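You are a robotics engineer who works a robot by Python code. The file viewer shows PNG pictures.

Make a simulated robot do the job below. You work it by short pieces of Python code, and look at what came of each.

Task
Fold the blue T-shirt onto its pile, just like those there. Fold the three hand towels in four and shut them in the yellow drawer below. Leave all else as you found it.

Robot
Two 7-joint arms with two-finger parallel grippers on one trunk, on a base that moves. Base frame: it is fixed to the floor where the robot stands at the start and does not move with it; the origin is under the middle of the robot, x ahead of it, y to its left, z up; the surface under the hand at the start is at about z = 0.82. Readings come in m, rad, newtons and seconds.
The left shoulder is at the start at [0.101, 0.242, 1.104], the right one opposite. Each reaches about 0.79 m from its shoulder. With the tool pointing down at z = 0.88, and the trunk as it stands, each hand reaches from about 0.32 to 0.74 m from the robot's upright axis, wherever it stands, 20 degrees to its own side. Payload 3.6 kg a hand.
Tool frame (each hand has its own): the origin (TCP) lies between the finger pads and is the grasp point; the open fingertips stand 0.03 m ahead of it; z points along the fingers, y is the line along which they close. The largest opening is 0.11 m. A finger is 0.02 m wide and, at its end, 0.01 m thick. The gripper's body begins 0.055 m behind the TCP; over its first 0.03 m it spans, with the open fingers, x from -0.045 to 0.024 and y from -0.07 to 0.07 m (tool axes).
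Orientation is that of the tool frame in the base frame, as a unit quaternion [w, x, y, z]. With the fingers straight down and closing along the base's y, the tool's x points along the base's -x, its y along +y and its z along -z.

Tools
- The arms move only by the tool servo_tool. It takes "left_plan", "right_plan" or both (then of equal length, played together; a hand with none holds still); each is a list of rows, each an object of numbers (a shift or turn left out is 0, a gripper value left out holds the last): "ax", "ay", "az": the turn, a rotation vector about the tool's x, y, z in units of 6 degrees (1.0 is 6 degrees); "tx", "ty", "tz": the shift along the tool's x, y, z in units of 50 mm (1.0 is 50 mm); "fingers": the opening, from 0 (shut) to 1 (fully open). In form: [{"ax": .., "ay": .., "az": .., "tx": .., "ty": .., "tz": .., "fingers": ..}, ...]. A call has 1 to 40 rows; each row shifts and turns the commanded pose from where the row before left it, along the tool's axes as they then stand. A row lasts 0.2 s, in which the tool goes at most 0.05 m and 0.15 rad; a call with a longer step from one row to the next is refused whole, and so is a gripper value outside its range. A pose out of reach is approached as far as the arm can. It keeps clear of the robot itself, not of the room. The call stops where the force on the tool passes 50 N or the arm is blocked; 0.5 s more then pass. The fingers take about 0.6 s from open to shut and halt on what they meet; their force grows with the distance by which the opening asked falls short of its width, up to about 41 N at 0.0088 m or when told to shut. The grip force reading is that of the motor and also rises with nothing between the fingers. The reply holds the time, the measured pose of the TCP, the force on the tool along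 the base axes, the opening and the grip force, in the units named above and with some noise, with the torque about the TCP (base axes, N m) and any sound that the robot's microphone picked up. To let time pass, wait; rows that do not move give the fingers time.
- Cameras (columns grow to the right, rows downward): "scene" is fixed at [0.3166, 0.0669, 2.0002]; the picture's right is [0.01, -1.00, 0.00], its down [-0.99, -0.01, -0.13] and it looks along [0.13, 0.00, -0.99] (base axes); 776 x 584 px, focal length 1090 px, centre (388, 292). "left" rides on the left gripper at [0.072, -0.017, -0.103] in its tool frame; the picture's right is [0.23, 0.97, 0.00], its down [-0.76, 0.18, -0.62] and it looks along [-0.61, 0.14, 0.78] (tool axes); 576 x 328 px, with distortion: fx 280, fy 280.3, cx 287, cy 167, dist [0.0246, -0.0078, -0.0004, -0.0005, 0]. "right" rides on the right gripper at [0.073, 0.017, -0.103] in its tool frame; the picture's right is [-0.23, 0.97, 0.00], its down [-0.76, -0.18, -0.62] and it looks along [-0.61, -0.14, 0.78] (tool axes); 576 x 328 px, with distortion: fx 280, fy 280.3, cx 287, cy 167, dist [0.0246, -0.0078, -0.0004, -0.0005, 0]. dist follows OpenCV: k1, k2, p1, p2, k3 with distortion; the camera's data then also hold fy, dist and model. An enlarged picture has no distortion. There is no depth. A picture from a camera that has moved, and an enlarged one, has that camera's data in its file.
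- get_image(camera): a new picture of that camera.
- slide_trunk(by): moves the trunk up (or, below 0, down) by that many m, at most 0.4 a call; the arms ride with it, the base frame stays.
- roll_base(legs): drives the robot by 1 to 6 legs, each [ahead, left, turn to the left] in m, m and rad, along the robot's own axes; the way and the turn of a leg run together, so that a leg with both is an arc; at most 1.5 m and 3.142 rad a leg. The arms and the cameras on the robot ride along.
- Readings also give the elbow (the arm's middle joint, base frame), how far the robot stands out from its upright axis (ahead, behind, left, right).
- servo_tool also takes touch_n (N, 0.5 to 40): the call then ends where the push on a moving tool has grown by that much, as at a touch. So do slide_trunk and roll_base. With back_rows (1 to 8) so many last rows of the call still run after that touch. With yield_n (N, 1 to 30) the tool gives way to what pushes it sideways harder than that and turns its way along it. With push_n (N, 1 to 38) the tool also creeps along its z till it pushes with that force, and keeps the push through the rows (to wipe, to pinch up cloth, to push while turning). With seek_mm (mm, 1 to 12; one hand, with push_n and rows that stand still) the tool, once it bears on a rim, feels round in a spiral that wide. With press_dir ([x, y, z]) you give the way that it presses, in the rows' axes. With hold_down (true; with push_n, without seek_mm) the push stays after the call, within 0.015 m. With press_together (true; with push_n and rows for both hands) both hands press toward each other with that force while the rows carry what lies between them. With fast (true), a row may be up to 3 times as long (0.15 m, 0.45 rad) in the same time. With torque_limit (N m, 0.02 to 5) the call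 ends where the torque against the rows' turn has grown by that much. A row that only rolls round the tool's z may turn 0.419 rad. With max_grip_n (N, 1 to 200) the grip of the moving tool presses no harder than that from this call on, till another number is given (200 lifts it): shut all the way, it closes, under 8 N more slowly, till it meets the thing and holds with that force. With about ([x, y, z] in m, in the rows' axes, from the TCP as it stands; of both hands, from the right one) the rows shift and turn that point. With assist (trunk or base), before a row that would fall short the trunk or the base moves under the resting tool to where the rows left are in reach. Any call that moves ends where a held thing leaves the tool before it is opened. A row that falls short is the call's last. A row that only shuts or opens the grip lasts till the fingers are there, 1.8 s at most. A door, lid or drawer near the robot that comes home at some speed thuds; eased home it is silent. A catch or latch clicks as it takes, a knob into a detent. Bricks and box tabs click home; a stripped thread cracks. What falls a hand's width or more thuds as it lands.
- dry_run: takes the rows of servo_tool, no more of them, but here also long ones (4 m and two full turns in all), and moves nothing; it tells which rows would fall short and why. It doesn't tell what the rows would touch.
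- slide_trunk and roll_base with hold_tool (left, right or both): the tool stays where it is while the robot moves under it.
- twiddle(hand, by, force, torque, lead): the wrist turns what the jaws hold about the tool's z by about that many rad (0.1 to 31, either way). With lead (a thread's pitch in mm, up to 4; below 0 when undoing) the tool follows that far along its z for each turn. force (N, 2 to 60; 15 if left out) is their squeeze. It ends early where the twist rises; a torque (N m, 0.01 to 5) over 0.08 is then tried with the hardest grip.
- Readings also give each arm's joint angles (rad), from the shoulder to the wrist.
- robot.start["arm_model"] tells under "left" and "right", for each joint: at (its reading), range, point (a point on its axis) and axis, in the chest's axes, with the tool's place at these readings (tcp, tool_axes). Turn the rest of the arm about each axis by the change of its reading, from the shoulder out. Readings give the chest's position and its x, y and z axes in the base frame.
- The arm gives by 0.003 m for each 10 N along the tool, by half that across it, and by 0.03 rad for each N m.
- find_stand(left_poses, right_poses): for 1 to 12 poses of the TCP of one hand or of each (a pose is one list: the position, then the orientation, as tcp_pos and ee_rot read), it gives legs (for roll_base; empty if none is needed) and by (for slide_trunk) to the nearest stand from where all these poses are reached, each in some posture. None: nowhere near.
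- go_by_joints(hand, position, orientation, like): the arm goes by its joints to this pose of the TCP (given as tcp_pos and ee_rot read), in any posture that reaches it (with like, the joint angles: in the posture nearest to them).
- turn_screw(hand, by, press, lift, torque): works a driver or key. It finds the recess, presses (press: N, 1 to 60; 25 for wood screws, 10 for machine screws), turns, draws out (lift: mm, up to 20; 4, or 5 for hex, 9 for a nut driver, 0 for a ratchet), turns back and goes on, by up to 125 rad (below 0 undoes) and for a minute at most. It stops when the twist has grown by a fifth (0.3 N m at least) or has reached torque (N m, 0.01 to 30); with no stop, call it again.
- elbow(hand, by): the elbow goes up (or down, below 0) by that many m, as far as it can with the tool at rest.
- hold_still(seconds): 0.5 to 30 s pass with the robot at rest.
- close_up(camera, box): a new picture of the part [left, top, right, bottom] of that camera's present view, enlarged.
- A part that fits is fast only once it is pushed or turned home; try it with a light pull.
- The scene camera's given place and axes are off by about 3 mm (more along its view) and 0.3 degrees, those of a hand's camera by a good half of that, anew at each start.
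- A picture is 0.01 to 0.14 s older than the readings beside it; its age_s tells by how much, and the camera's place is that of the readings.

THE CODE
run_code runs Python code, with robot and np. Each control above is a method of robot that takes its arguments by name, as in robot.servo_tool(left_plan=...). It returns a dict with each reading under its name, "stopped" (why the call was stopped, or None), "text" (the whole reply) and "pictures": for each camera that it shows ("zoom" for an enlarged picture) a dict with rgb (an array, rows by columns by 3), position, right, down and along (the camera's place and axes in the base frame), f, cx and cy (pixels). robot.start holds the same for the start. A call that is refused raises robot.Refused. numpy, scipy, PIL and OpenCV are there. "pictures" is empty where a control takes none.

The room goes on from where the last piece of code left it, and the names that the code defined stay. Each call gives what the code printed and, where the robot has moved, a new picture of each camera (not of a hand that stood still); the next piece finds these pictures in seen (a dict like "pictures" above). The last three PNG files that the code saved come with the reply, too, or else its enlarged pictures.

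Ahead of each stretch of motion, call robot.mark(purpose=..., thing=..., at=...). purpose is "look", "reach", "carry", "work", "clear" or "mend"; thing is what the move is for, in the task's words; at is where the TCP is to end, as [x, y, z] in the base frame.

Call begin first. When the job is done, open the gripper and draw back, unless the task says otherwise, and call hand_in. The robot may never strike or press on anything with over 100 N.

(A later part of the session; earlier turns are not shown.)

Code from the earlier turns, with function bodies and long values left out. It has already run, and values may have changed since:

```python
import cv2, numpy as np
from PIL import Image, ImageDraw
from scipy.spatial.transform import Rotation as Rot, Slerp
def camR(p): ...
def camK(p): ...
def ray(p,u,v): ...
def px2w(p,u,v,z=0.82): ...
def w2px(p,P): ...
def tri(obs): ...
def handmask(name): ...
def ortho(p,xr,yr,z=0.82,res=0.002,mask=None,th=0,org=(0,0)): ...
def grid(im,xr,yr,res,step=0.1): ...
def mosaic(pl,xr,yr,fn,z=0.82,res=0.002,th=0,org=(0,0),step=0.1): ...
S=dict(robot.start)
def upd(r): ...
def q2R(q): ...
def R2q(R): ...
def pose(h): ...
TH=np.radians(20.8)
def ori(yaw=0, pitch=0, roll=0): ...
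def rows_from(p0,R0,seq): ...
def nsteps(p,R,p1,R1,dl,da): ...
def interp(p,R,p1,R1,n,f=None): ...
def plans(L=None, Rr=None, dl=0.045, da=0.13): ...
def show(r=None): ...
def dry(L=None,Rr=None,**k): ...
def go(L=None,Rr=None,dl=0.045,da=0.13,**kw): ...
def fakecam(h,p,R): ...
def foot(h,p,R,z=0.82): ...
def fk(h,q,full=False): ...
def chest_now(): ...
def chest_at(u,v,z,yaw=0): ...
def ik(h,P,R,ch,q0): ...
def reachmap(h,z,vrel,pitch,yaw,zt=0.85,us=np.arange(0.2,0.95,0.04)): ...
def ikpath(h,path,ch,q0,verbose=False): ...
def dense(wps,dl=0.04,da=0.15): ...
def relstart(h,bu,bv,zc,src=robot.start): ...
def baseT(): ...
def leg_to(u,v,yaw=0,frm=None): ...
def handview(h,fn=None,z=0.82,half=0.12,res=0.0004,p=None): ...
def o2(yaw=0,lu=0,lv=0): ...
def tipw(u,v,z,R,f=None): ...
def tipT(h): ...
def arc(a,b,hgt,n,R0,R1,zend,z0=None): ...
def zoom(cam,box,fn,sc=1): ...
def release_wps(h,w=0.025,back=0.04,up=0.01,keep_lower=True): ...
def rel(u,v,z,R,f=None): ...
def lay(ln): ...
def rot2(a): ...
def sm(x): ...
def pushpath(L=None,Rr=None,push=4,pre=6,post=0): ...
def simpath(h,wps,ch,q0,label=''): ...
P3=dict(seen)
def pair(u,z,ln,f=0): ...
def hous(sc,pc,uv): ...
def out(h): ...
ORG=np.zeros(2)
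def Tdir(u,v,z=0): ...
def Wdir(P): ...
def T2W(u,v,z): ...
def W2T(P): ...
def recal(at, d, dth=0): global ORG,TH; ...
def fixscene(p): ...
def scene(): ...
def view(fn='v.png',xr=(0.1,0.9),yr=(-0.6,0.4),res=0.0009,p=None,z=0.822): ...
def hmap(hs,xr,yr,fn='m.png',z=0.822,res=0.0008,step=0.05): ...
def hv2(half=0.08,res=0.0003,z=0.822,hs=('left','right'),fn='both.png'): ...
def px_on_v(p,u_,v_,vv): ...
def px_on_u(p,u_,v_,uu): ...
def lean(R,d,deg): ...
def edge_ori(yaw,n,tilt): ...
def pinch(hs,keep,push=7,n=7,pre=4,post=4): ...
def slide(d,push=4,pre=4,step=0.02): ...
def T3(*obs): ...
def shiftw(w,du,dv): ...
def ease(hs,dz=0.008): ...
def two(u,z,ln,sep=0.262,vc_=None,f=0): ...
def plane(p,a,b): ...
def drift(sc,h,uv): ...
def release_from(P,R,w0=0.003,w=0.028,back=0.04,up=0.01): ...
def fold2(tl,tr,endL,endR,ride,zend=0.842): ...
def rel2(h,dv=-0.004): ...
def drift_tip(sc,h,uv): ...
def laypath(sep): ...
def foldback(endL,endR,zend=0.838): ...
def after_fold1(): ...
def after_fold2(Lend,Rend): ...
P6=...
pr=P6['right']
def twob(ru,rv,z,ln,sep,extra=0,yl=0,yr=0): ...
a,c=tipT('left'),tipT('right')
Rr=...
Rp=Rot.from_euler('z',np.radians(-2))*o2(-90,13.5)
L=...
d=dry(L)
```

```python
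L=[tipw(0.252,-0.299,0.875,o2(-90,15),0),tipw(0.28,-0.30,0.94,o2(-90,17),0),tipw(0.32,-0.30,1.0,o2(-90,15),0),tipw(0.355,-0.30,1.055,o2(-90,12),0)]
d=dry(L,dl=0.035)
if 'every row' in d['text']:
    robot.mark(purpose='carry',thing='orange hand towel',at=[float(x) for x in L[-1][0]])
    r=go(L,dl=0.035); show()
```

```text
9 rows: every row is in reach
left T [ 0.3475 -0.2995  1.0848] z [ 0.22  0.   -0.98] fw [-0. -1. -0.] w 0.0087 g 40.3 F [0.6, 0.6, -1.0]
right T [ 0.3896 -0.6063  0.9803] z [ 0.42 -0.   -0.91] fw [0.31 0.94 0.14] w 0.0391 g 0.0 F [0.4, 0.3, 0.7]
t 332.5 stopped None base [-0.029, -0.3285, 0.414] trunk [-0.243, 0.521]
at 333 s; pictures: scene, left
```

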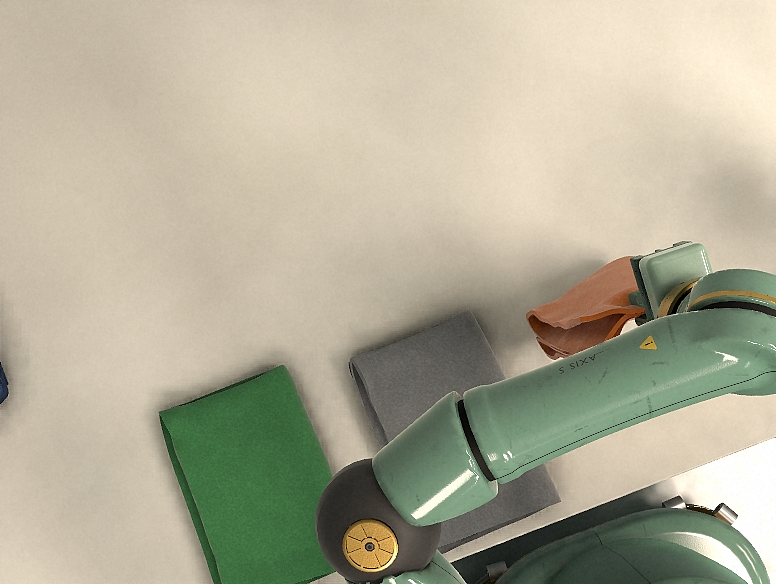

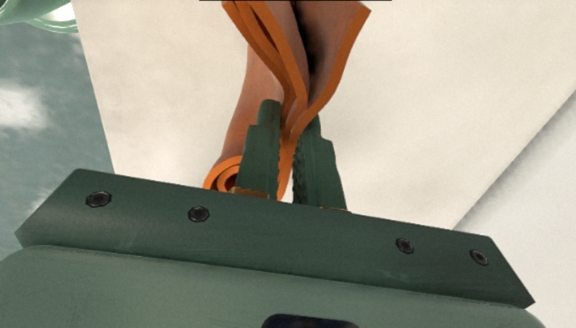

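```python
pics=[]
def walk(n,o,d=0):
    if isinstance(o,dict):
        if 'rgb' in o and 'position' in o: pics.append((n,o)); return
        if d<3:
            for k,v in o.items(): walk(f'{n}.{k}',v,d+1)
    elif isinstance(o,(list,tuple)) and d<3 and len(o)<200:
        for i,v in enumerate(o): walk(f'{n}[{i}]',v,d+1)
for k,v in list(globals().items()):
    if not k.startswith('__') and k not in('pics',): walk(k,v)
seen_ids=set(); out=[]
for n,p in pics:
    if id(p['rgb']) in seen_ids: continue
    seen_ids.add(id(p['rgb']))
    if p['position'][2]<1.9: out.append((n,p)); print(n,W2T(p['position']).round(2),Wdir(np.array(p['along'])).round(2),p['rgb'].shape)
import os; print(sorted(os.listdir('.'))[:80])
```

```text
seen.right [ 0.31 -0.67  1.06] [ 0.64  0.52 -0.57] (328, 576, 3)
seen.left [ 0.31 -0.23  1.18] [ 0.31 -0.61 -0.73] (328, 576, 3)
P0.right [ 0.32 -0.3   1.14] [ 0.5  -0.37 -0.78] (328, 576, 3)
P0.left [0.52 0.12 1.08] [ 0.62 -0.1  -0.78] (328, 576, 3)
P1.right [ 0.32 -0.3   1.44] [ 0.5  -0.38 -0.78] (328, 576, 3)
P1.left [0.52 0.12 1.38] [ 0.61 -0.1  -0.78] (328, 576, 3)
P2.right [ 0.37 -0.36  1.44] [ 0.6  -0.17 -0.78] (328, 576, 3)
P2.left [0.41 0.1  1.38] [ 0.61  0.12 -0.78] (328, 576, 3)
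Z [ 0.2  -0.22  0.97] [ 0.3  -0.62 -0.73] (326, 576, 3)
pl[0][1] [0.48 0.2  1.07] [ 0.6  -0.62 -0.51] (328, 576, 3)
pl[1][1] [ 0.47 -0.21  1.07] [ 0.62  0.6  -0.51] (328, 576, 3)
P3.right [-0.03 -0.45  1.15] [-0.04 -0.6  -0.8 ] (328, 576, 3)
P3.left [ 0.03 -0.05  1.05] [ 0.71 -0.65 -0.27] (328, 576, 3)
pr [ 0.22 -1.07  1.23] [ 0.63 -0.03 -0.78] (328, 576, 3)
P4.right [ 0.29 -0.92  1.35] [ 0.67 -0.14 -0.73] (328, 576, 3)
P4.left [ 0.31 -0.59  1.37] [ 0.73  0.01 -0.68] (328, 576, 3)
ZL [ 0.3  -0.48  1.46] [ 0.68 -0.62 -0.4 ] (326, 576, 3)
ZR [ 0.29 -0.88  1.46] [ 0.7   0.59 -0.39] (326, 576, 3)
P5.left [ 0.29 -0.55  1.25] [ 0.67  0.13 -0.73] (328, 576, 3)
P5.right [ 0.35 -0.81  1.23] [ 0.78 -0.16 -0.6 ] (328, 576, 3)
P6.left [ 0.25 -0.81  1.23] [ 0.62 -0.08 -0.78] (328, 576, 3)
cC [ 0.16 -0.16  0.94] [ 0.61 -0.59 -0.53] (328, 576, 3)
['.link', '.mark', '.new', '.shown', 'both.png', 'left.png', 'm.png', 'm2.png', 'now.json', 'pics', 'printed.txt', 'right.png', 'start_left.png', 'start_right.png', 'start_scene.png', 'v.png', 'z.png', 'z1.png', 'z2.png', 'z3.png']
at 333 s; pictures: none, as the robot has not moved
```

```python
ims=[P3['right']['rgb'],P3['left']['rgb'],pr['rgb'],P6['left']['rgb']]
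g=lambda a:(255*(a/255.)**0.7).astype(np.uint8)
Image.fromarray(np.vstack([np.hstack([g(ims[0]),g(ims[1])]),np.hstack([g(ims[2]),g(ims[3])])])).resize((1500,854)).save('m.png')
mosaic([('x',P3['right']),('x',P3['left'])],(-1.0,0.5),(-1.6,0.0),'m2.png',z=0.0,res=0.002,th=TH,org=ORG,step=0.1)
```

```text
at 333 s; pictures: m.png, m2.png
```

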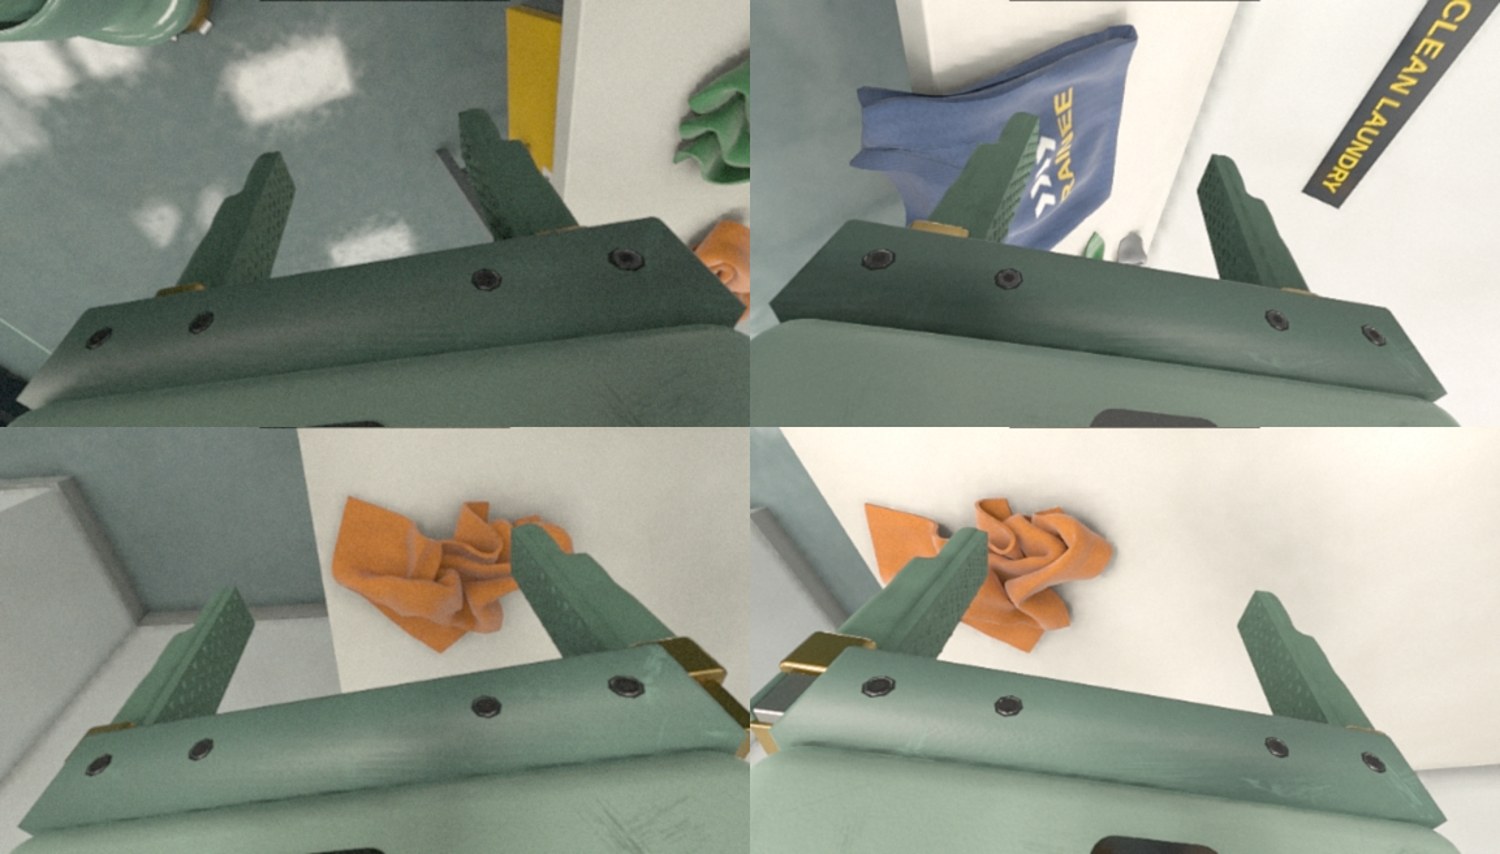

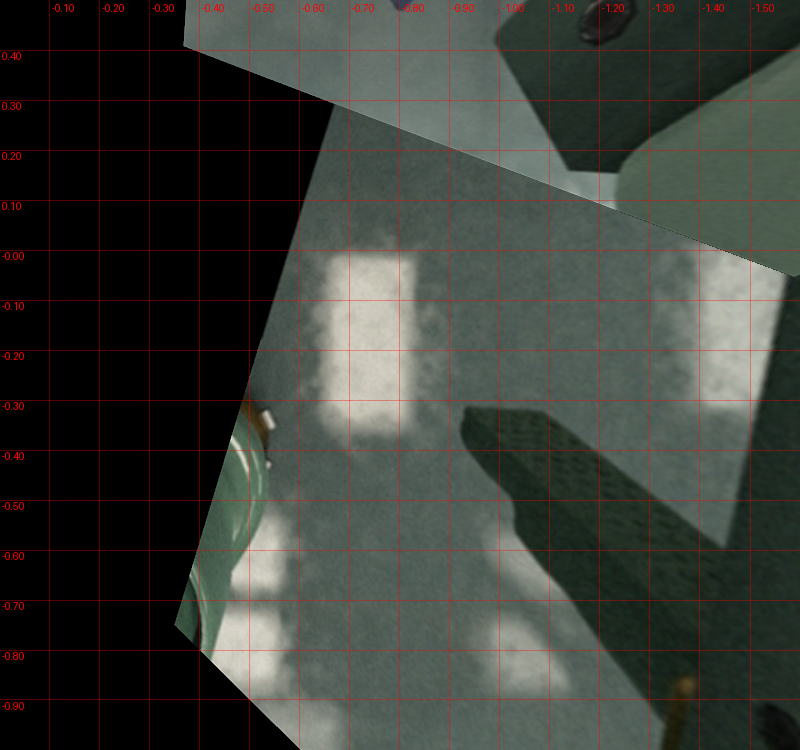

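```python
robot.mark(purpose='reach',thing='yellow drawer',at=[float(x) for x in T2W(0.145,-0.797,0.72)])
r=upd(robot.roll_base(legs=[leg_to(-0.50,-0.575,0)])); show(); print(baseT())
pA=robot.get_image(camera='right')['pictures']['right']; pAl=robot.get_image(camera='left')['pictures']['left']
Rr=[(T2W(0.035,-0.83,0.88),o2(82,45),0.4),(T2W(0.065,-0.80,0.775),o2(90,60),0.4)]
d=dry(None,Rr)
```

```text
left T [-0.0209 -0.5524  1.0844] z [ 0.21 -0.   -0.98] fw [-0. -1.  0.] w 0.0087 g 40.3 F [0.7, 0.5, -0.8]
right T [ 0.0205 -0.8592  0.9802] z [ 0.42 -0.   -0.91] fw [0.31 0.94 0.14] w 0.0391 g 0.0 F [0.5, 0.2, 0.5]
t 335.9 stopped None base [-0.2664, -0.7056, 0.419] trunk [-0.242, 0.521]
[-0.5004 -0.5764  0.8069]
7 rows: every row is in reach
at 336 s; pictures: scene, right, left
```

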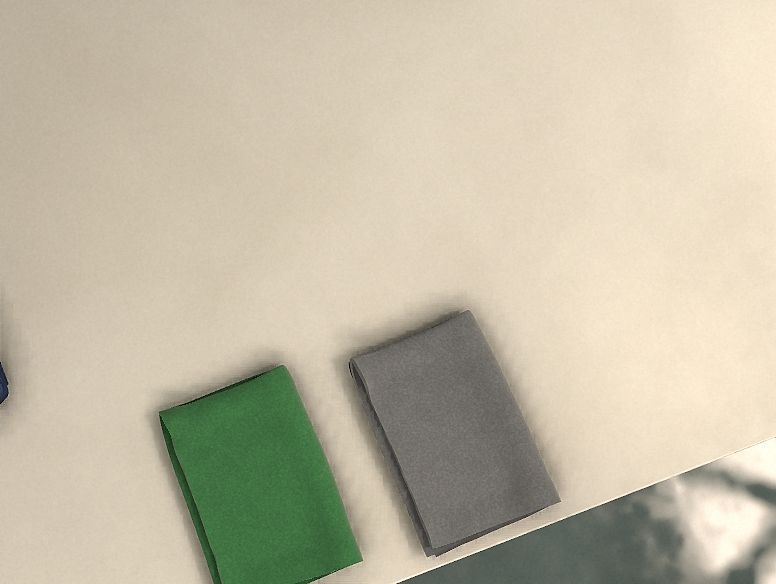

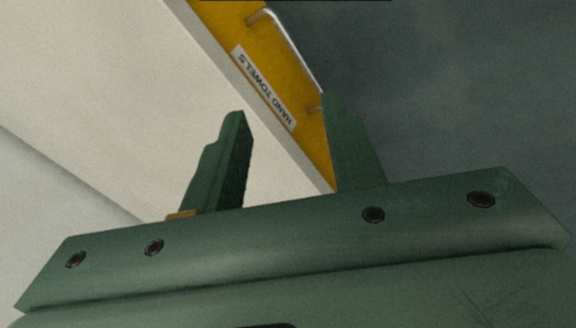

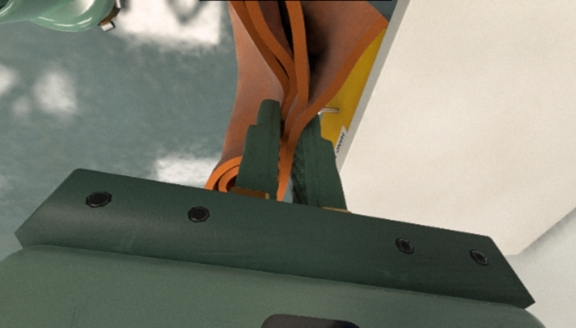

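```python
ZA=zoom('right',(200,0,380,150),'z1.png',1.5)
r=go(None,Rr); show()
pB=robot.get_image(camera='right')['pictures']['right']
ZB=zoom('right',(140,0,420,200),'z2.png',1.5); print(ZA['rgb'].shape,ZB['rgb'].shape)
```

```text
left T [-0.0211 -0.5525  1.0848] z [ 0.21 -0.   -0.98] fw [-0. -1.  0.] w 0.0087 g 40.2 F [0.7, 0.4, -0.7]
right T [ 0.0651 -0.7993  0.7753] z [ 0.86  0.   -0.5 ] fw [0. 1. 0.] w 0.0442 g 0.0 F [0.5, 0.1, 0.7]
t 338.9 stopped None base [-0.2662, -0.7053, 0.417] trunk [-0.242, 0.521]
(326, 576, 3) (326, 576, 3)
at 339 s; pictures: scene, right, z1.png, z2.png
```

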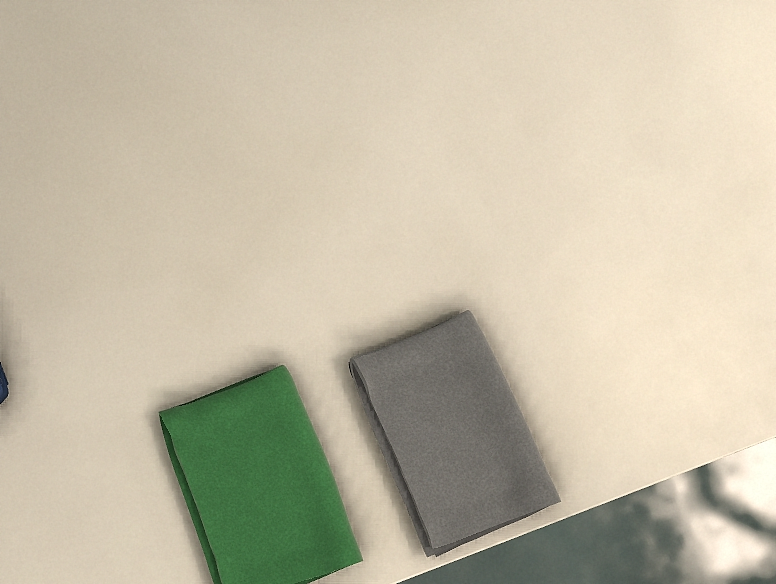

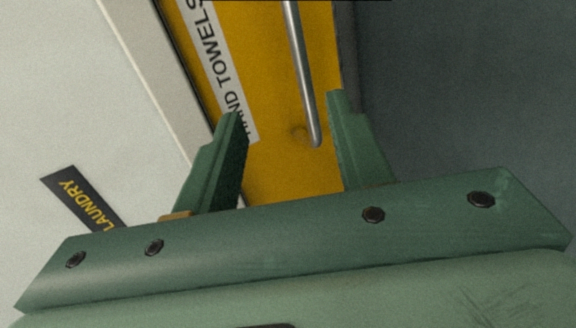

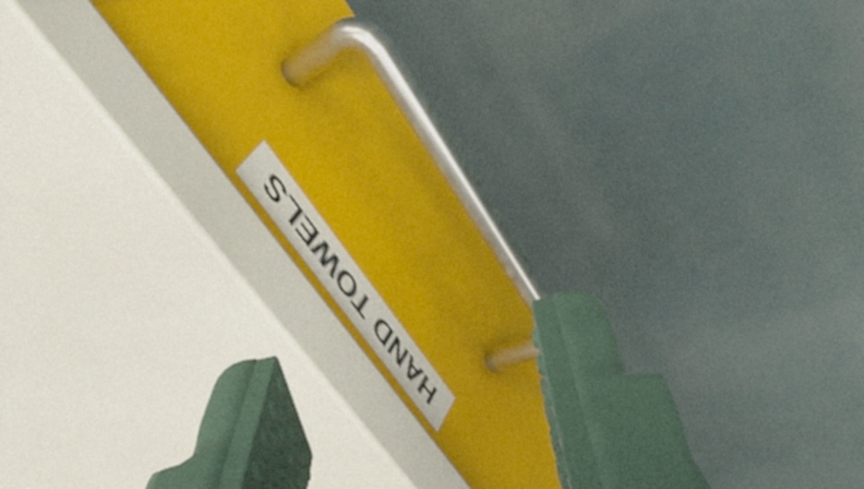

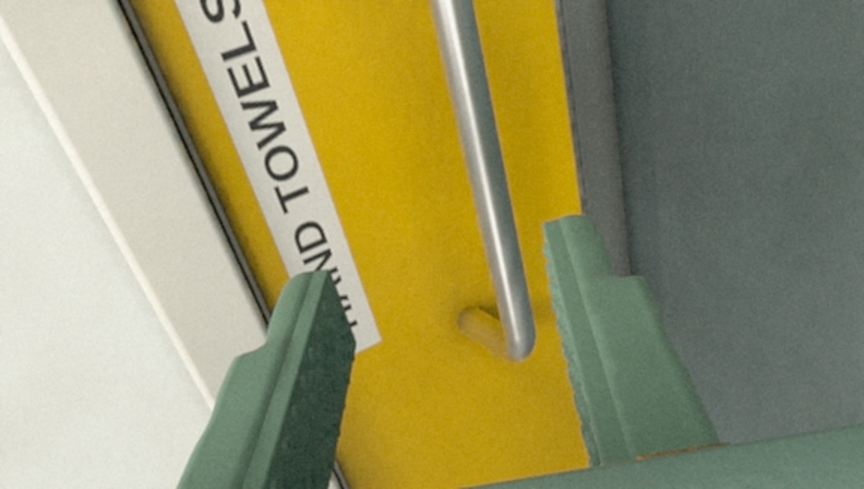

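```python
k=1/1.5
print('left post base',T3((ZA,494*k,362*k),(ZB,472*k,321*k)))
print('label corner low',T3((ZA,455*k,398*k),(ZB,381*k,341*k)))
def line_plane(p,a,b):
    n=np.cross(Wdir(ray(p,*a)),Wdir(ray(p,*b))); n/=np.linalg.norm(n); return n,n@W2T(p['position'])
def inter(l1,l2,v):
    A=np.array([[l1[0][0],l1[0][2]],[l2[0][0],l2[0][2]]]); b=np.array([l1[1]-l1[0][1]*v,l2[1]-l2[0][1]*v]); return np.linalg.solve(A,b).round(4)
l1=line_plane(ZA,(384*k,66*k),(530*k,294*k)); l2=line_plane(ZB,(453*k,2*k),(517*k,330*k))
for v in(-0.86,-0.8,-0.74): print('bar',v,inter(l1,l2,v))
l1=line_plane(ZA,(91*k,0),(470*k,488*k)); l2=line_plane(ZB,(119*k,2*k),(262*k,335*k))
for v in(-0.86,-0.74): print('slab lower edge',v,inter(l1,l2,v))
uu=T3((ZA,494*k,362*k),(ZB,472*k,321*k))[0][0]
print('right post base',px_on_u(ZA,293*k,72*k,uu).round(3))
print('front bottom',px_on_u(ZB,556*k,2*k,uu).round(3),px_on_u(ZB,580*k,200*k,uu).round(3),'top',px_on_u(ZB,133*k,2*k,uu).round(3),px_on_u(ZB,268*k,320*k,uu).round(3))
```

```text
left post base (array([ 0.199, -0.717,  0.708]), array([0.0006, 0.0006]))
label corner low (array([ 0.2  , -0.729,  0.749]), array([0.0005, 0.0005]))
bar -0.86 [0.1654 0.7049]
bar -0.8 [0.1626 0.7069]
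bar -0.74 [0.1598 0.7088]
slab lower edge -0.86 [0.1942 0.7869]
slab lower edge -0.74 [0.1875 0.7918]
right post base [ 0.199 -0.879  0.713]
front bottom [ 0.199 -0.822  0.646] [ 0.199 -0.747  0.646] top [ 0.199 -0.86   0.783] [ 0.199 -0.759  0.786]
at 339 s; pictures: none, as the robot has not moved
```

```python
Rh=o2(90,60); zt=Rh.apply([0,0,1]); G=T2W(0.161,-0.798,0.709)-zt*0.012
r=go(None,[(G-zt*0.04,Rh,0.034/0.11),(G-zt*0.012,Rh,0.034/0.11),(G,Rh,0.034/0.11)],dl=0.03); show()
if not r['stopped']:
    r=upd(robot.servo_tool(right_plan=[dict(fingers=0.0)])); show()
    robot.mark(purpose='work',thing='yellow drawer',at=[float(x) for x in G+Tdir(-0.33,0)])
    P,R=pose('right')
    r=go(None,[(P+Tdir(-0.03,0),R,0.0)],dl=0.015,touch_n=22); show()
```

```text
left T [-0.021  -0.5523  1.0846] z [ 0.21 -0.   -0.98] fw [-0. -1.  0.] w 0.0087 g 40.5 F [0.7, 0.3, -0.9]
right T [ 0.1511 -0.7993  0.7153] z [ 0.87  0.   -0.5 ] fw [-0.  1. -0.] w 0.0343 g 0.1 F [1.0, 0.3, 0.3]
t 341.6 stopped None base [-0.2662, -0.7053, 0.419] trunk [-0.242, 0.521]
left T [-0.021  -0.5524  1.0847] z [ 0.21 -0.   -0.98] fw [-0. -1.  0.] w 0.0087 g 40.0 F [0.6, 0.4, -0.9]
right T [ 0.151  -0.7996  0.7147] z [ 0.87  0.   -0.5 ] fw [-0.  1. -0.] w 0.0117 g 40.8 F [0.4, -0.8, 0.3]
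t 342.1 stopped None base [-0.2662, -0.7053, 0.417] trunk [-0.242, 0.521]
left T [-0.021  -0.5526  1.0846] z [ 0.21 -0.   -0.98] fw [-0. -1.  0.] w 0.0087 g 40.0 F [0.5, 0.5, -0.8]
right T [ 0.1213 -0.8006  0.7144] z [ 0.87 -0.   -0.5 ] fw [-0.    1.   -0.01] w 0.0117 g 41.2 F [2.4, -0.7, 0.7]
t 343.8 stopped None base [-0.2663, -0.7054, 0.417] trunk [-0.242, 0.521]
at 344 s; pictures: scene, right
```

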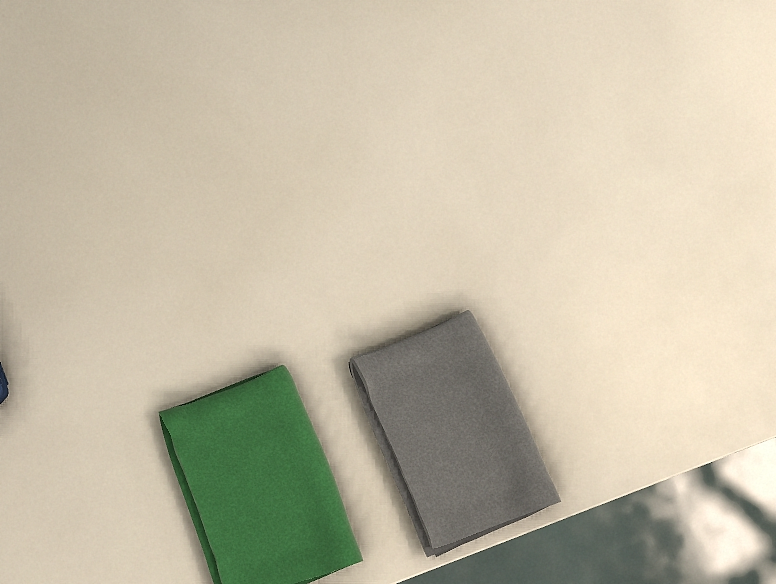

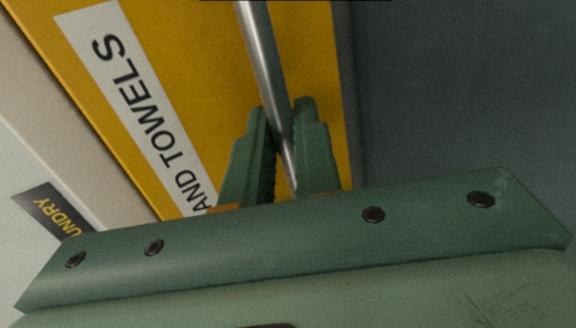

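```python
P,R=pose('right')
Rr=[(P+Tdir(-0.17,0),R,0.0)]
d=dry(None,Rr+[(P+Tdir(-0.35,0),R,0.0)],dl=0.03)
r=go(None,Rr,dl=0.02,yield_n=6); show()
pl1=robot.get_image(camera='left')['pictures']['left']; Image.fromarray(pl1['rgb']).resize((1152,656)).save('z.png')
```

```text
12 rows: every row is in reach
left T [-0.0208 -0.5529  1.0845] z [ 0.21 -0.   -0.98] fw [-0. -1.  0.] w 0.0087 g 41.4 F [0.7, 0.4, -0.9]
right T [-0.0479 -0.8073  0.7133] z [ 0.87  0.03 -0.5 ] fw [-0.03  1.   -0.  ] w 0.0117 g 41.2 F [2.8, -4.7, 0.4]
t 346.3 stopped None base [-0.2662, -0.7053, 0.419] trunk [-0.242, 0.521]
at 347 s; pictures: scene, right, z.png
```

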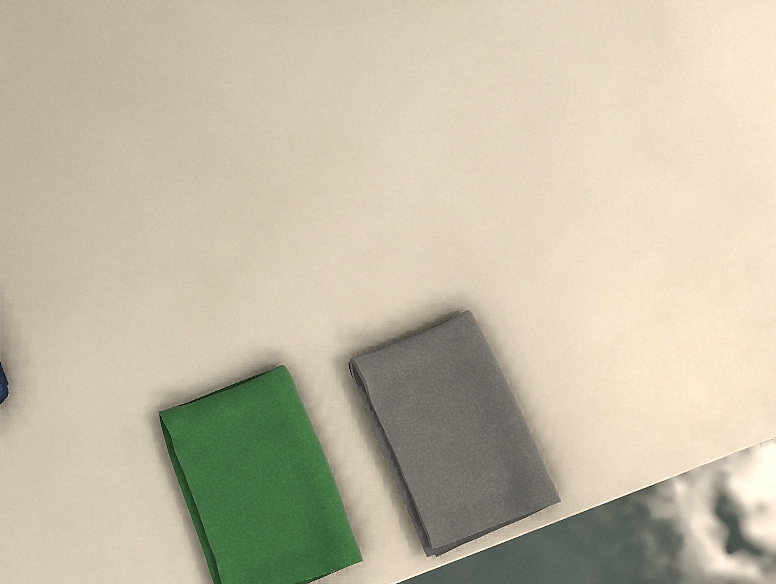

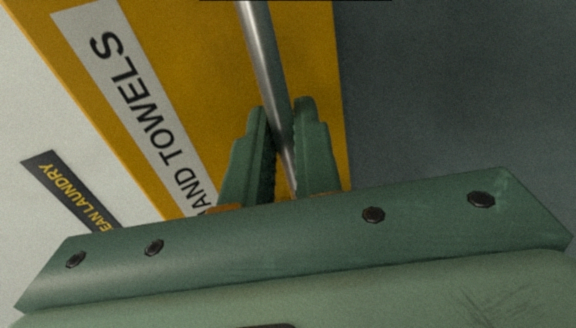

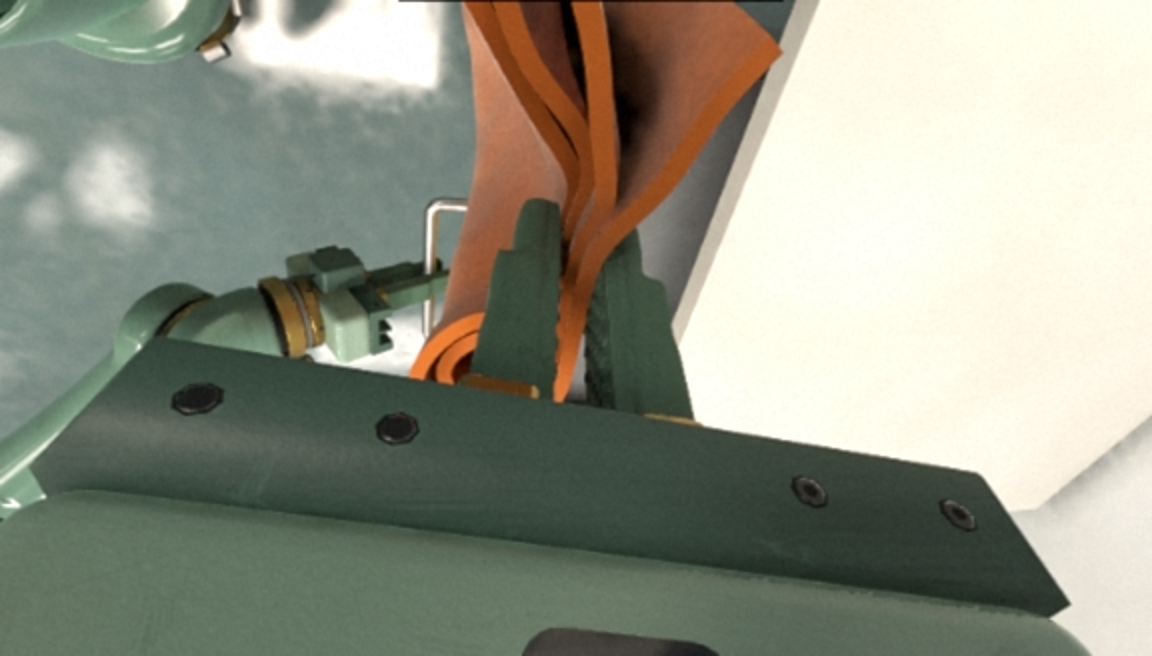

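```python
P,R=pose('right')
Rr=[(P+Tdir(-0.19,-0.19*0.043-0.0005),R,0.0)]
d=dry(None,Rr,dl=0.02)
r=go(None,Rr,dl=0.02,yield_n=6,touch_n=10); show()
```

```text
10 rows: every row is in reach
STOPPED stopped in row 10 (right hand): the force on the tool changed by as much as was asked; the commanded pose now lies on the row's line, as far along as the tool got
left T [-0.021  -0.553   1.0844] z [ 0.21 -0.   -0.98] fw [-0. -1.  0.] w 0.009 g 40.5 F [0.8, 0.6, -0.7]
right T [-0.2304 -0.8142  0.713 ] z [ 0.87  0.04 -0.49] fw [-0.04  1.    0.01] w 0.0117 g 41.0 F [1.2, 1.2, 0.6]
t 355.0 stopped stopped in row 10 (right hand): the force on the tool changed by as much as was asked; the commanded pose now lies on the row's line, as far along as the tool got base [-0.2662, -0.7055, 0.417] trunk [-0.242, 0.521]
at 355 s; pictures: scene, right
```

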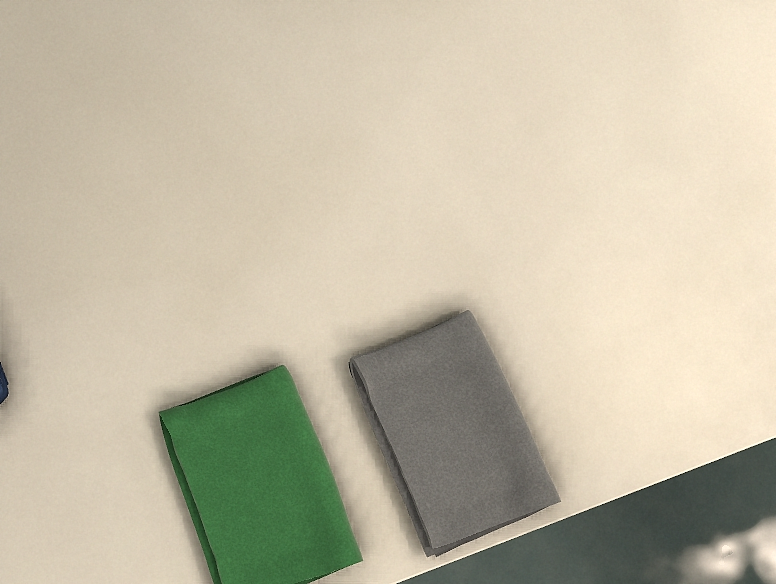

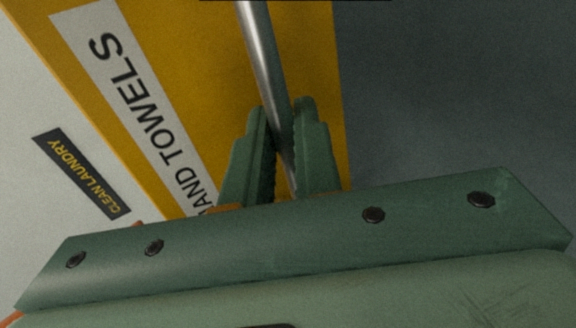

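```python
recal((0.161,-0.798),(-0.012,0),-2.2)
print(baseT()); P,R=pose('right'); print(W2T(P)); HOPEN=W2T(P).copy()
zt=R.apply([0,0,1]); f=0.036/0.11
Rr=[(P,R,f),(P-zt*0.004,R,f),(P-zt*0.032+[0,0,0.002],R,f),(P+Tdir(-0.04,-0.015,0.085),o2(90,52),0.42),(T2W(-0.21,-0.87,0.92),o2(90,35),0.42),(T2W(-0.02,-0.93,1.02),o2(90,8),0.42)]
d=dry(None,Rr)
if 'every row' in d['text']:
    robot.mark(purpose='clear',thing='yellow drawer',at=[float(x) for x in Rr[-1][0]])
    r=go(None,Rr); show()
    pD=robot.get_image(camera='right')['pictures']['right']; pDl=robot.get_image(camera='left')['pictures']['left']
    g=lambda a:(255*(a/255.)**0.7).astype(np.uint8)
    Image.fromarray(g(pD['rgb'])).resize((1440,820),Image.LANCZOS).save('z1.png'); Image.fromarray(g(pDl['rgb'])).resize((1440,820),Image.LANCZOS).save('z2.png')
```

```text
[-0.5032 -0.5512 -1.5077]
[-0.2427 -0.7992  0.713 ]
14 rows: right hand would fall short: row 5, 6, 7, 8, 9, 10, 11, 12, 13, 14 (row 5: joint 4 at its end (1 is at the shoulder); short by 0.024 m and 0.052 rad; another posture of the arm reaches the last pose; with assist the robot looks for a place from which the rows are in reach)
at 356 s; pictures: scene
```

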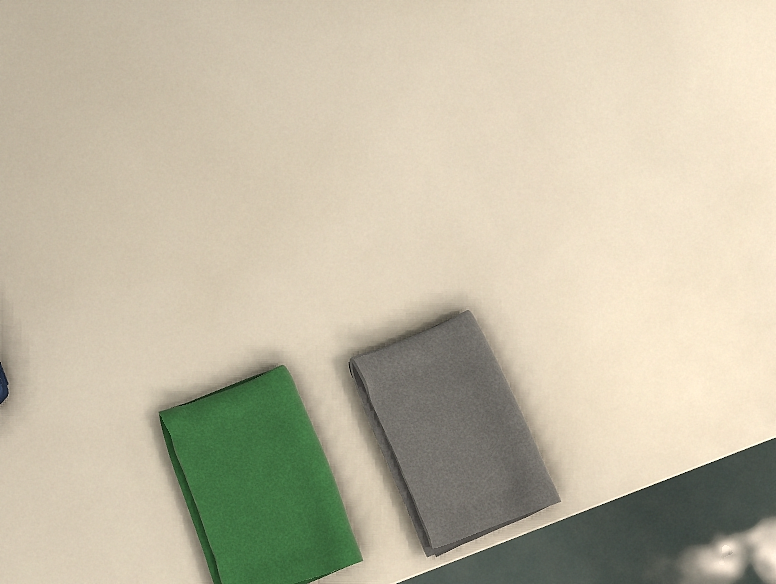

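```python
ok=False
for v1,v2 in[(-0.88,-0.98),(-0.91,-1.03),(-0.95,-1.08)]:
    Rr=[(P,R,f),(P-zt*0.004,R,f),(P-zt*0.032+[0,0,0.002],R,f),(T2W(-0.275,v1,0.765),o2(90,62),0.42),(T2W(-0.255,v2,0.84),o2(90,50),0.42),(T2W(-0.14,v2,0.92),o2(90,28),0.42),(T2W(-0.0,-0.94,1.01),o2(90,6),0.42)]
    d=dry(None,Rr)
    if 'every row' in d['text']: ok=True; break
if ok:
    robot.mark(purpose='clear',thing='yellow drawer',at=[float(x) for x in Rr[-1][0]])
    r=go(None,Rr); show()
    pD=robot.get_image(camera='right')['pictures']['right']; pDl=robot.get_image(camera='left')['pictures']['left']
    g=lambda a:(255*(a/255.)**0.7).astype(np.uint8)
    Image.fromarray(g(pD['rgb'])).resize((1440,820),Image.LANCZOS).save('z1.png'); Image.fromarray(g(pDl['rgb'])).resize((1440,820),Image.LANCZOS).save('z2.png')
```

```text
16 rows: right hand would fall short: row 9, 10, 11, 12, 13, 14, 15, 16 (row 9: joint 4 at its end (1 is at the shoulder); short by 0.024 m and 0.07 rad; another posture of the arm reaches the last pose; with assist the robot looks for a place from which the rows are in reach)
19 rows: every row is in reach
left T [-0.0239 -0.5462  1.0846] z [ 0.21 -0.01 -0.98] fw [-0.04 -1.    0.  ] w 0.009 g 40.2 F [0.5, 0.5, -0.7]
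right T [-0.0001 -0.9397  1.01  ] z [ 0.1  -0.   -0.99] fw [-0.  1. -0.] w 0.0467 g 0.2 F [-0.2, -0.1, 1.2]
t 361.4 stopped None base [-0.2662, -0.7053, 0.417] trunk [-0.242, 0.521]
at 362 s; pictures: scene, right, z1.png, z2.png
```

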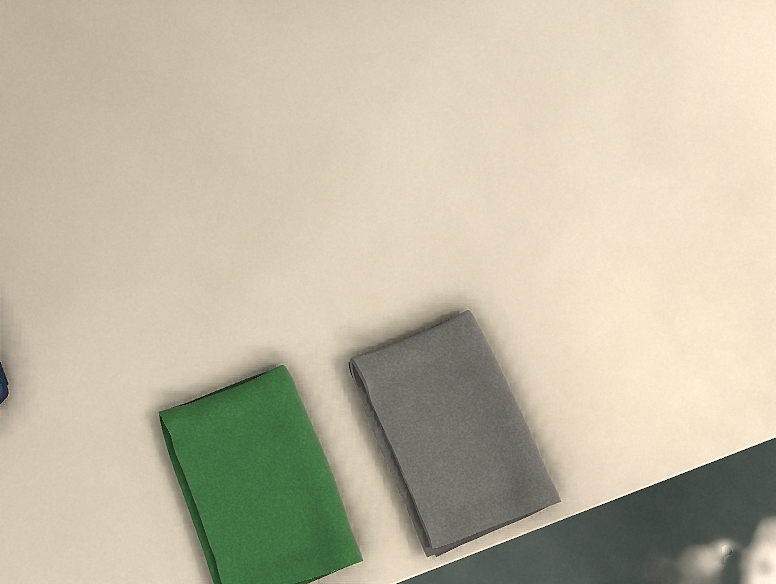

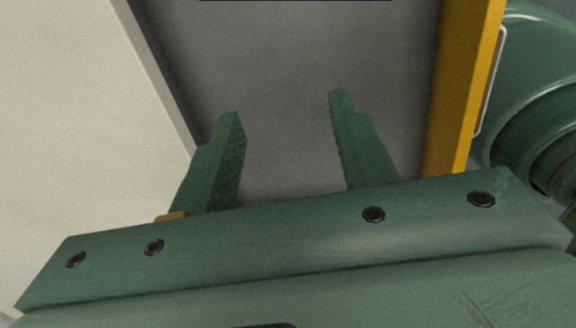

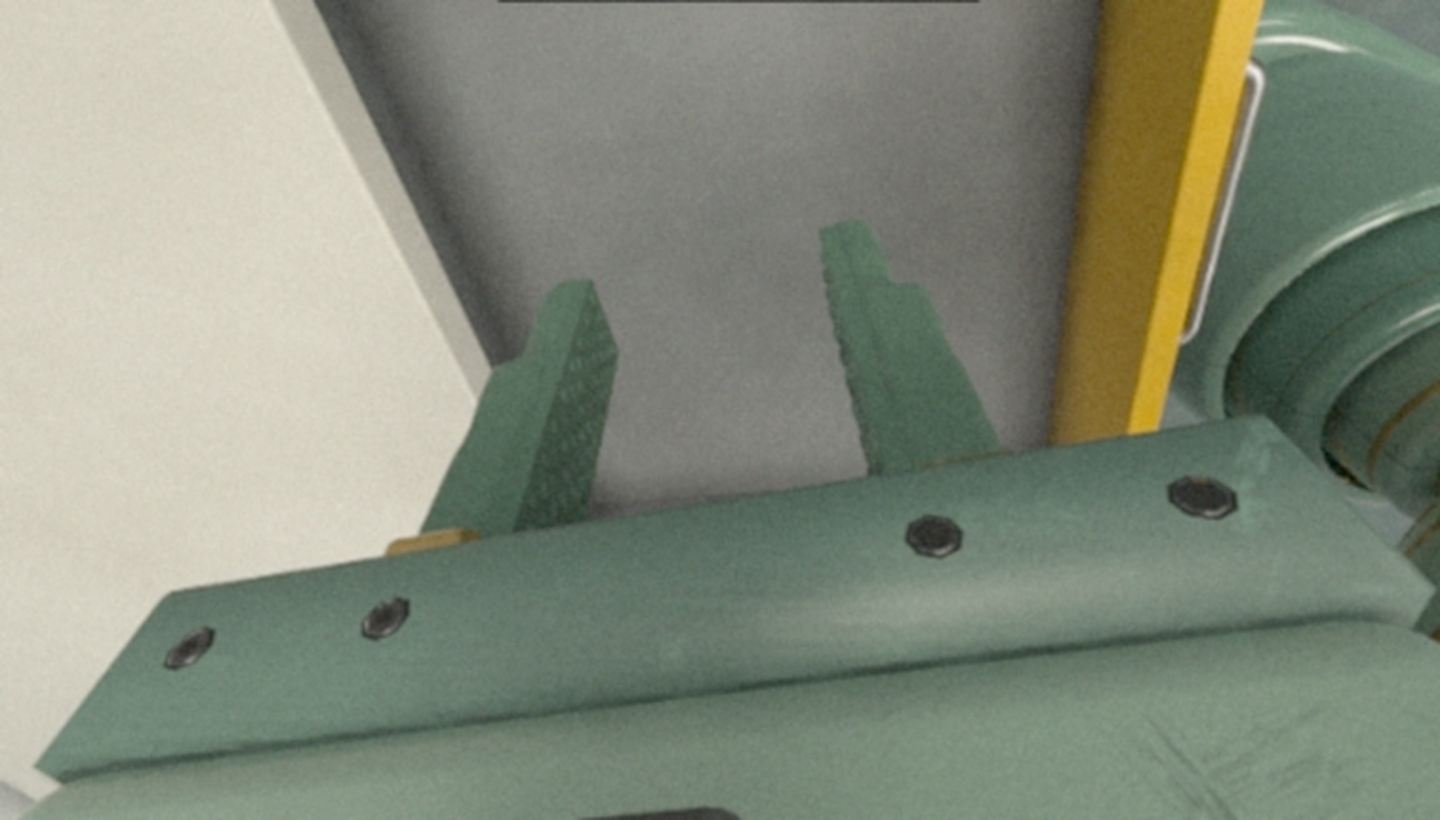

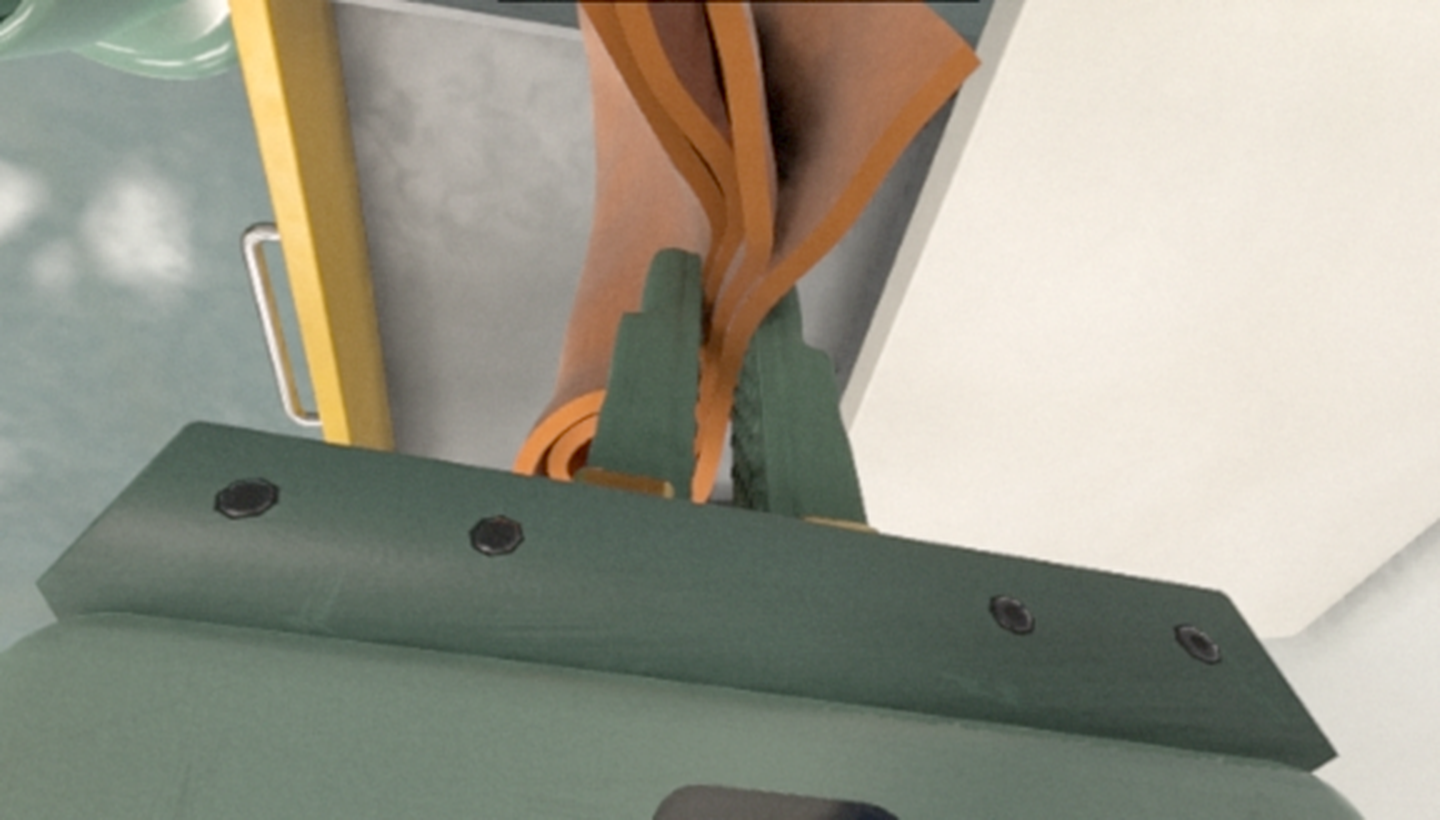

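```python
k=1/2.5
def W(p,a,b,z): return W2T(px2w(p,a*k,b*k,z)).round(3)
print('front top outer (R)',W(pD,1262,2,0.785),W(pD,1160,428,0.785),' inner',W(pD,1217,2,0.785),W(pD,1128,432,0.785))
print('front top outer (L)',W(pDl,229,2,0.785),W(pDl,326,440,0.785),' inner',W(pDl,268,2,0.785),W(pDl,352,442,0.785))
ui=(W(pD,1217,2,0.785)[0]+W(pDl,268,2,0.785)[0])/2
print('ui',ui)
print('floor at front (R)',px_on_u(pD,1101*k,2*k,W(pD,1217,2,0.785)[0]).round(3),px_on_u(pD,1052*k,440*k,W(pD,1128,432,0.785)[0]).round(3))
print('floor at front (L)',px_on_u(pDl,340*k,30*k,W(pDl,268,2,0.785)[0]).round(3),px_on_u(pDl,394*k,448*k,W(pDl,352,442,0.785)[0]).round(3))
for z in(0.74,0.76,0.775): print('left wall top',z,W(pDl,335,1,z),W(pDl,578,30,z),W(pDl,578,42,z))
print('cam',W2T(pD['position']),W2T(pDl['position']))
print('table edge',W(pD,268,2,0.8205),W(pD,475,405,0.8205),W(pDl,1026,2,0.8205),W(pDl,853,425,0.8205))
print('bar',W(pD,1257,72,0.709),W(pD,1190,335,0.709),W(pDl,249,240,0.709),W(pDl,296,415,0.709))
ZL=zoom('left',(80,0,260,102),'z1.png',2)
hmap([('left',pDl),('right',pD)],(-0.3,0.3),(-1.15,-0.4),'m.png',z=0.66,res=0.0008)
```

```text
front top outer (R) [-0.185 -0.922  0.785] [-0.181 -0.709  0.785]  inner [-0.169 -0.925  0.785] [-0.165 -0.708  0.785]
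front top outer (L) [-0.182 -0.567  0.785] [-0.181 -0.83   0.785]  inner [-0.166 -0.565  0.785] [-0.165 -0.832  0.785]
ui -0.1675
floor at front (R) [-0.169 -0.903  0.653] [-0.165 -0.584  0.652]
floor at front (L) [-0.166 -0.607  0.647] [-0.165 -0.953  0.66 ]
left wall top 0.74 [-0.148 -0.57   0.74 ] [-0.027 -0.564  0.74 ] [-0.027 -0.57   0.74 ]
left wall top 0.76 [-0.144 -0.566  0.76 ] [-0.028 -0.56   0.76 ] [-0.028 -0.566  0.76 ]
left wall top 0.775 [-0.141 -0.562  0.775] [-0.029 -0.557  0.775] [-0.029 -0.562  0.775]
cam [-0.0274 -1.0111  1.1114] [-0.0588 -0.4711  1.1811]
table edge [ 0.181 -1.006  0.82 ] [ 0.19  -0.809  0.82 ] [ 0.184 -0.503  0.82 ] [ 0.184 -0.781  0.82 ]
bar [-0.226 -0.869  0.709] [-0.223 -0.715  0.709] [-0.224 -0.725  0.709] [-0.221 -0.872  0.709]
at 362 s; pictures: z1.png, m.png
```

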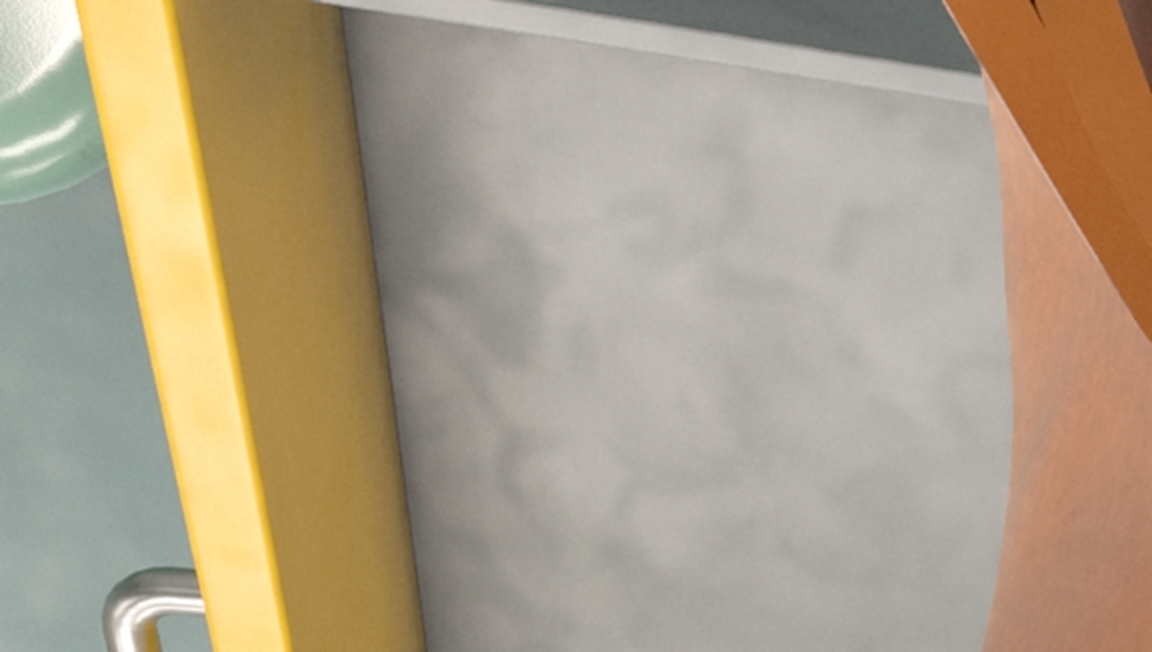

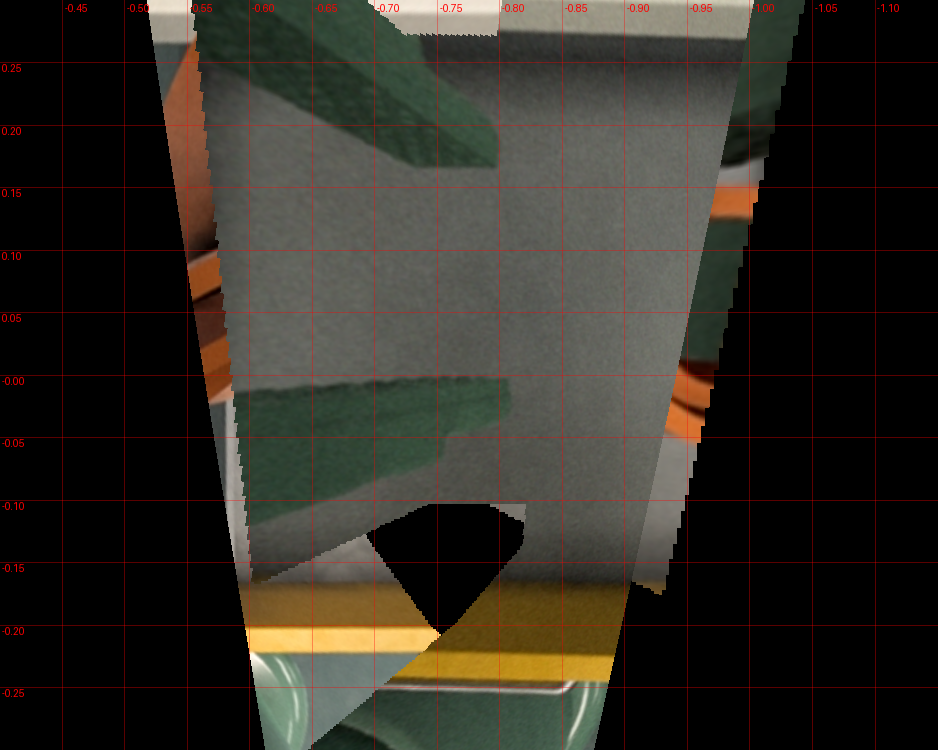

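```python
print('wall/front joint',px_on_u(ZL,313/2,2/2,-0.166).round(3),px_on_u(ZL,345/2,8/2,-0.166).round(3))
def laywps(uc,v0,zf,Lh=0.186):
    st=[(0.0,Lh+0.008,-12),(0.03,Lh-0.004,-15),(0.06,Lh-0.02,-20),(0.10,Lh-0.052,-26),(0.15,0.092,-31),(0.195,0.052,-34),(0.225,0.03,-35),(0.237,0.021,-35)]
    return [tipw(uc,v0+x,zf+h,o2(0,0,ln),0) for x,h,ln in st]
pre=[tipw(-0.01,-0.75,1.03,o2(-45,6,-4),0),tipw(0,-0.93,0.93,o2(-8,1,-10),0),tipw(0,-0.972,0.875,o2(0,0,-12),0)]
d=dry(pre+laywps(0,-0.975,0.655))
for bu,bv in[(-0.503,-0.70),(-0.49,-0.75)]:
    ch2=chest_at(bu,bv,1.128); b=baseT(); P,R=pose('left')
    w=[(P+Tdir(bu-b[0],bv-b[1]),R)]+pre[1:]+laywps(0,-0.975,0.655)
    simpath('left',w,ch2,S['left_joint angles'],str((bu,bv)))
```

```text
wall/front joint [-0.166 -0.583  0.684] [-0.166 -0.59   0.653]
26 rows: left hand would fall short: row 8, 9, 10, 11, 12, 13, 14, 15, 23, 24, 25, 26 (row 8: joint 2 at its end (1 is at the shoulder); short by 0.033 m and 0.105 rad; another posture of the arm reaches the last pose; with assist the robot looks for a place from which the rows are in reach)
(-0.503, -0.7) left maxerr 0.049 last 0.0 q [ 1.16  0.32 -1.51  1.32  1.68 -0.93  1.08] margin [1.   0.03 0.99 0.81 0.46 0.6  1.3 ]
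(-0.49, -0.75) left maxerr 0.0108 last 0.0 q [ 1.12  0.48 -1.48  1.46  1.68 -0.94  1.06] margin [1.   0.03 0.97 0.81 0.46 0.6  1.26]
at 362 s; pictures: scene
```

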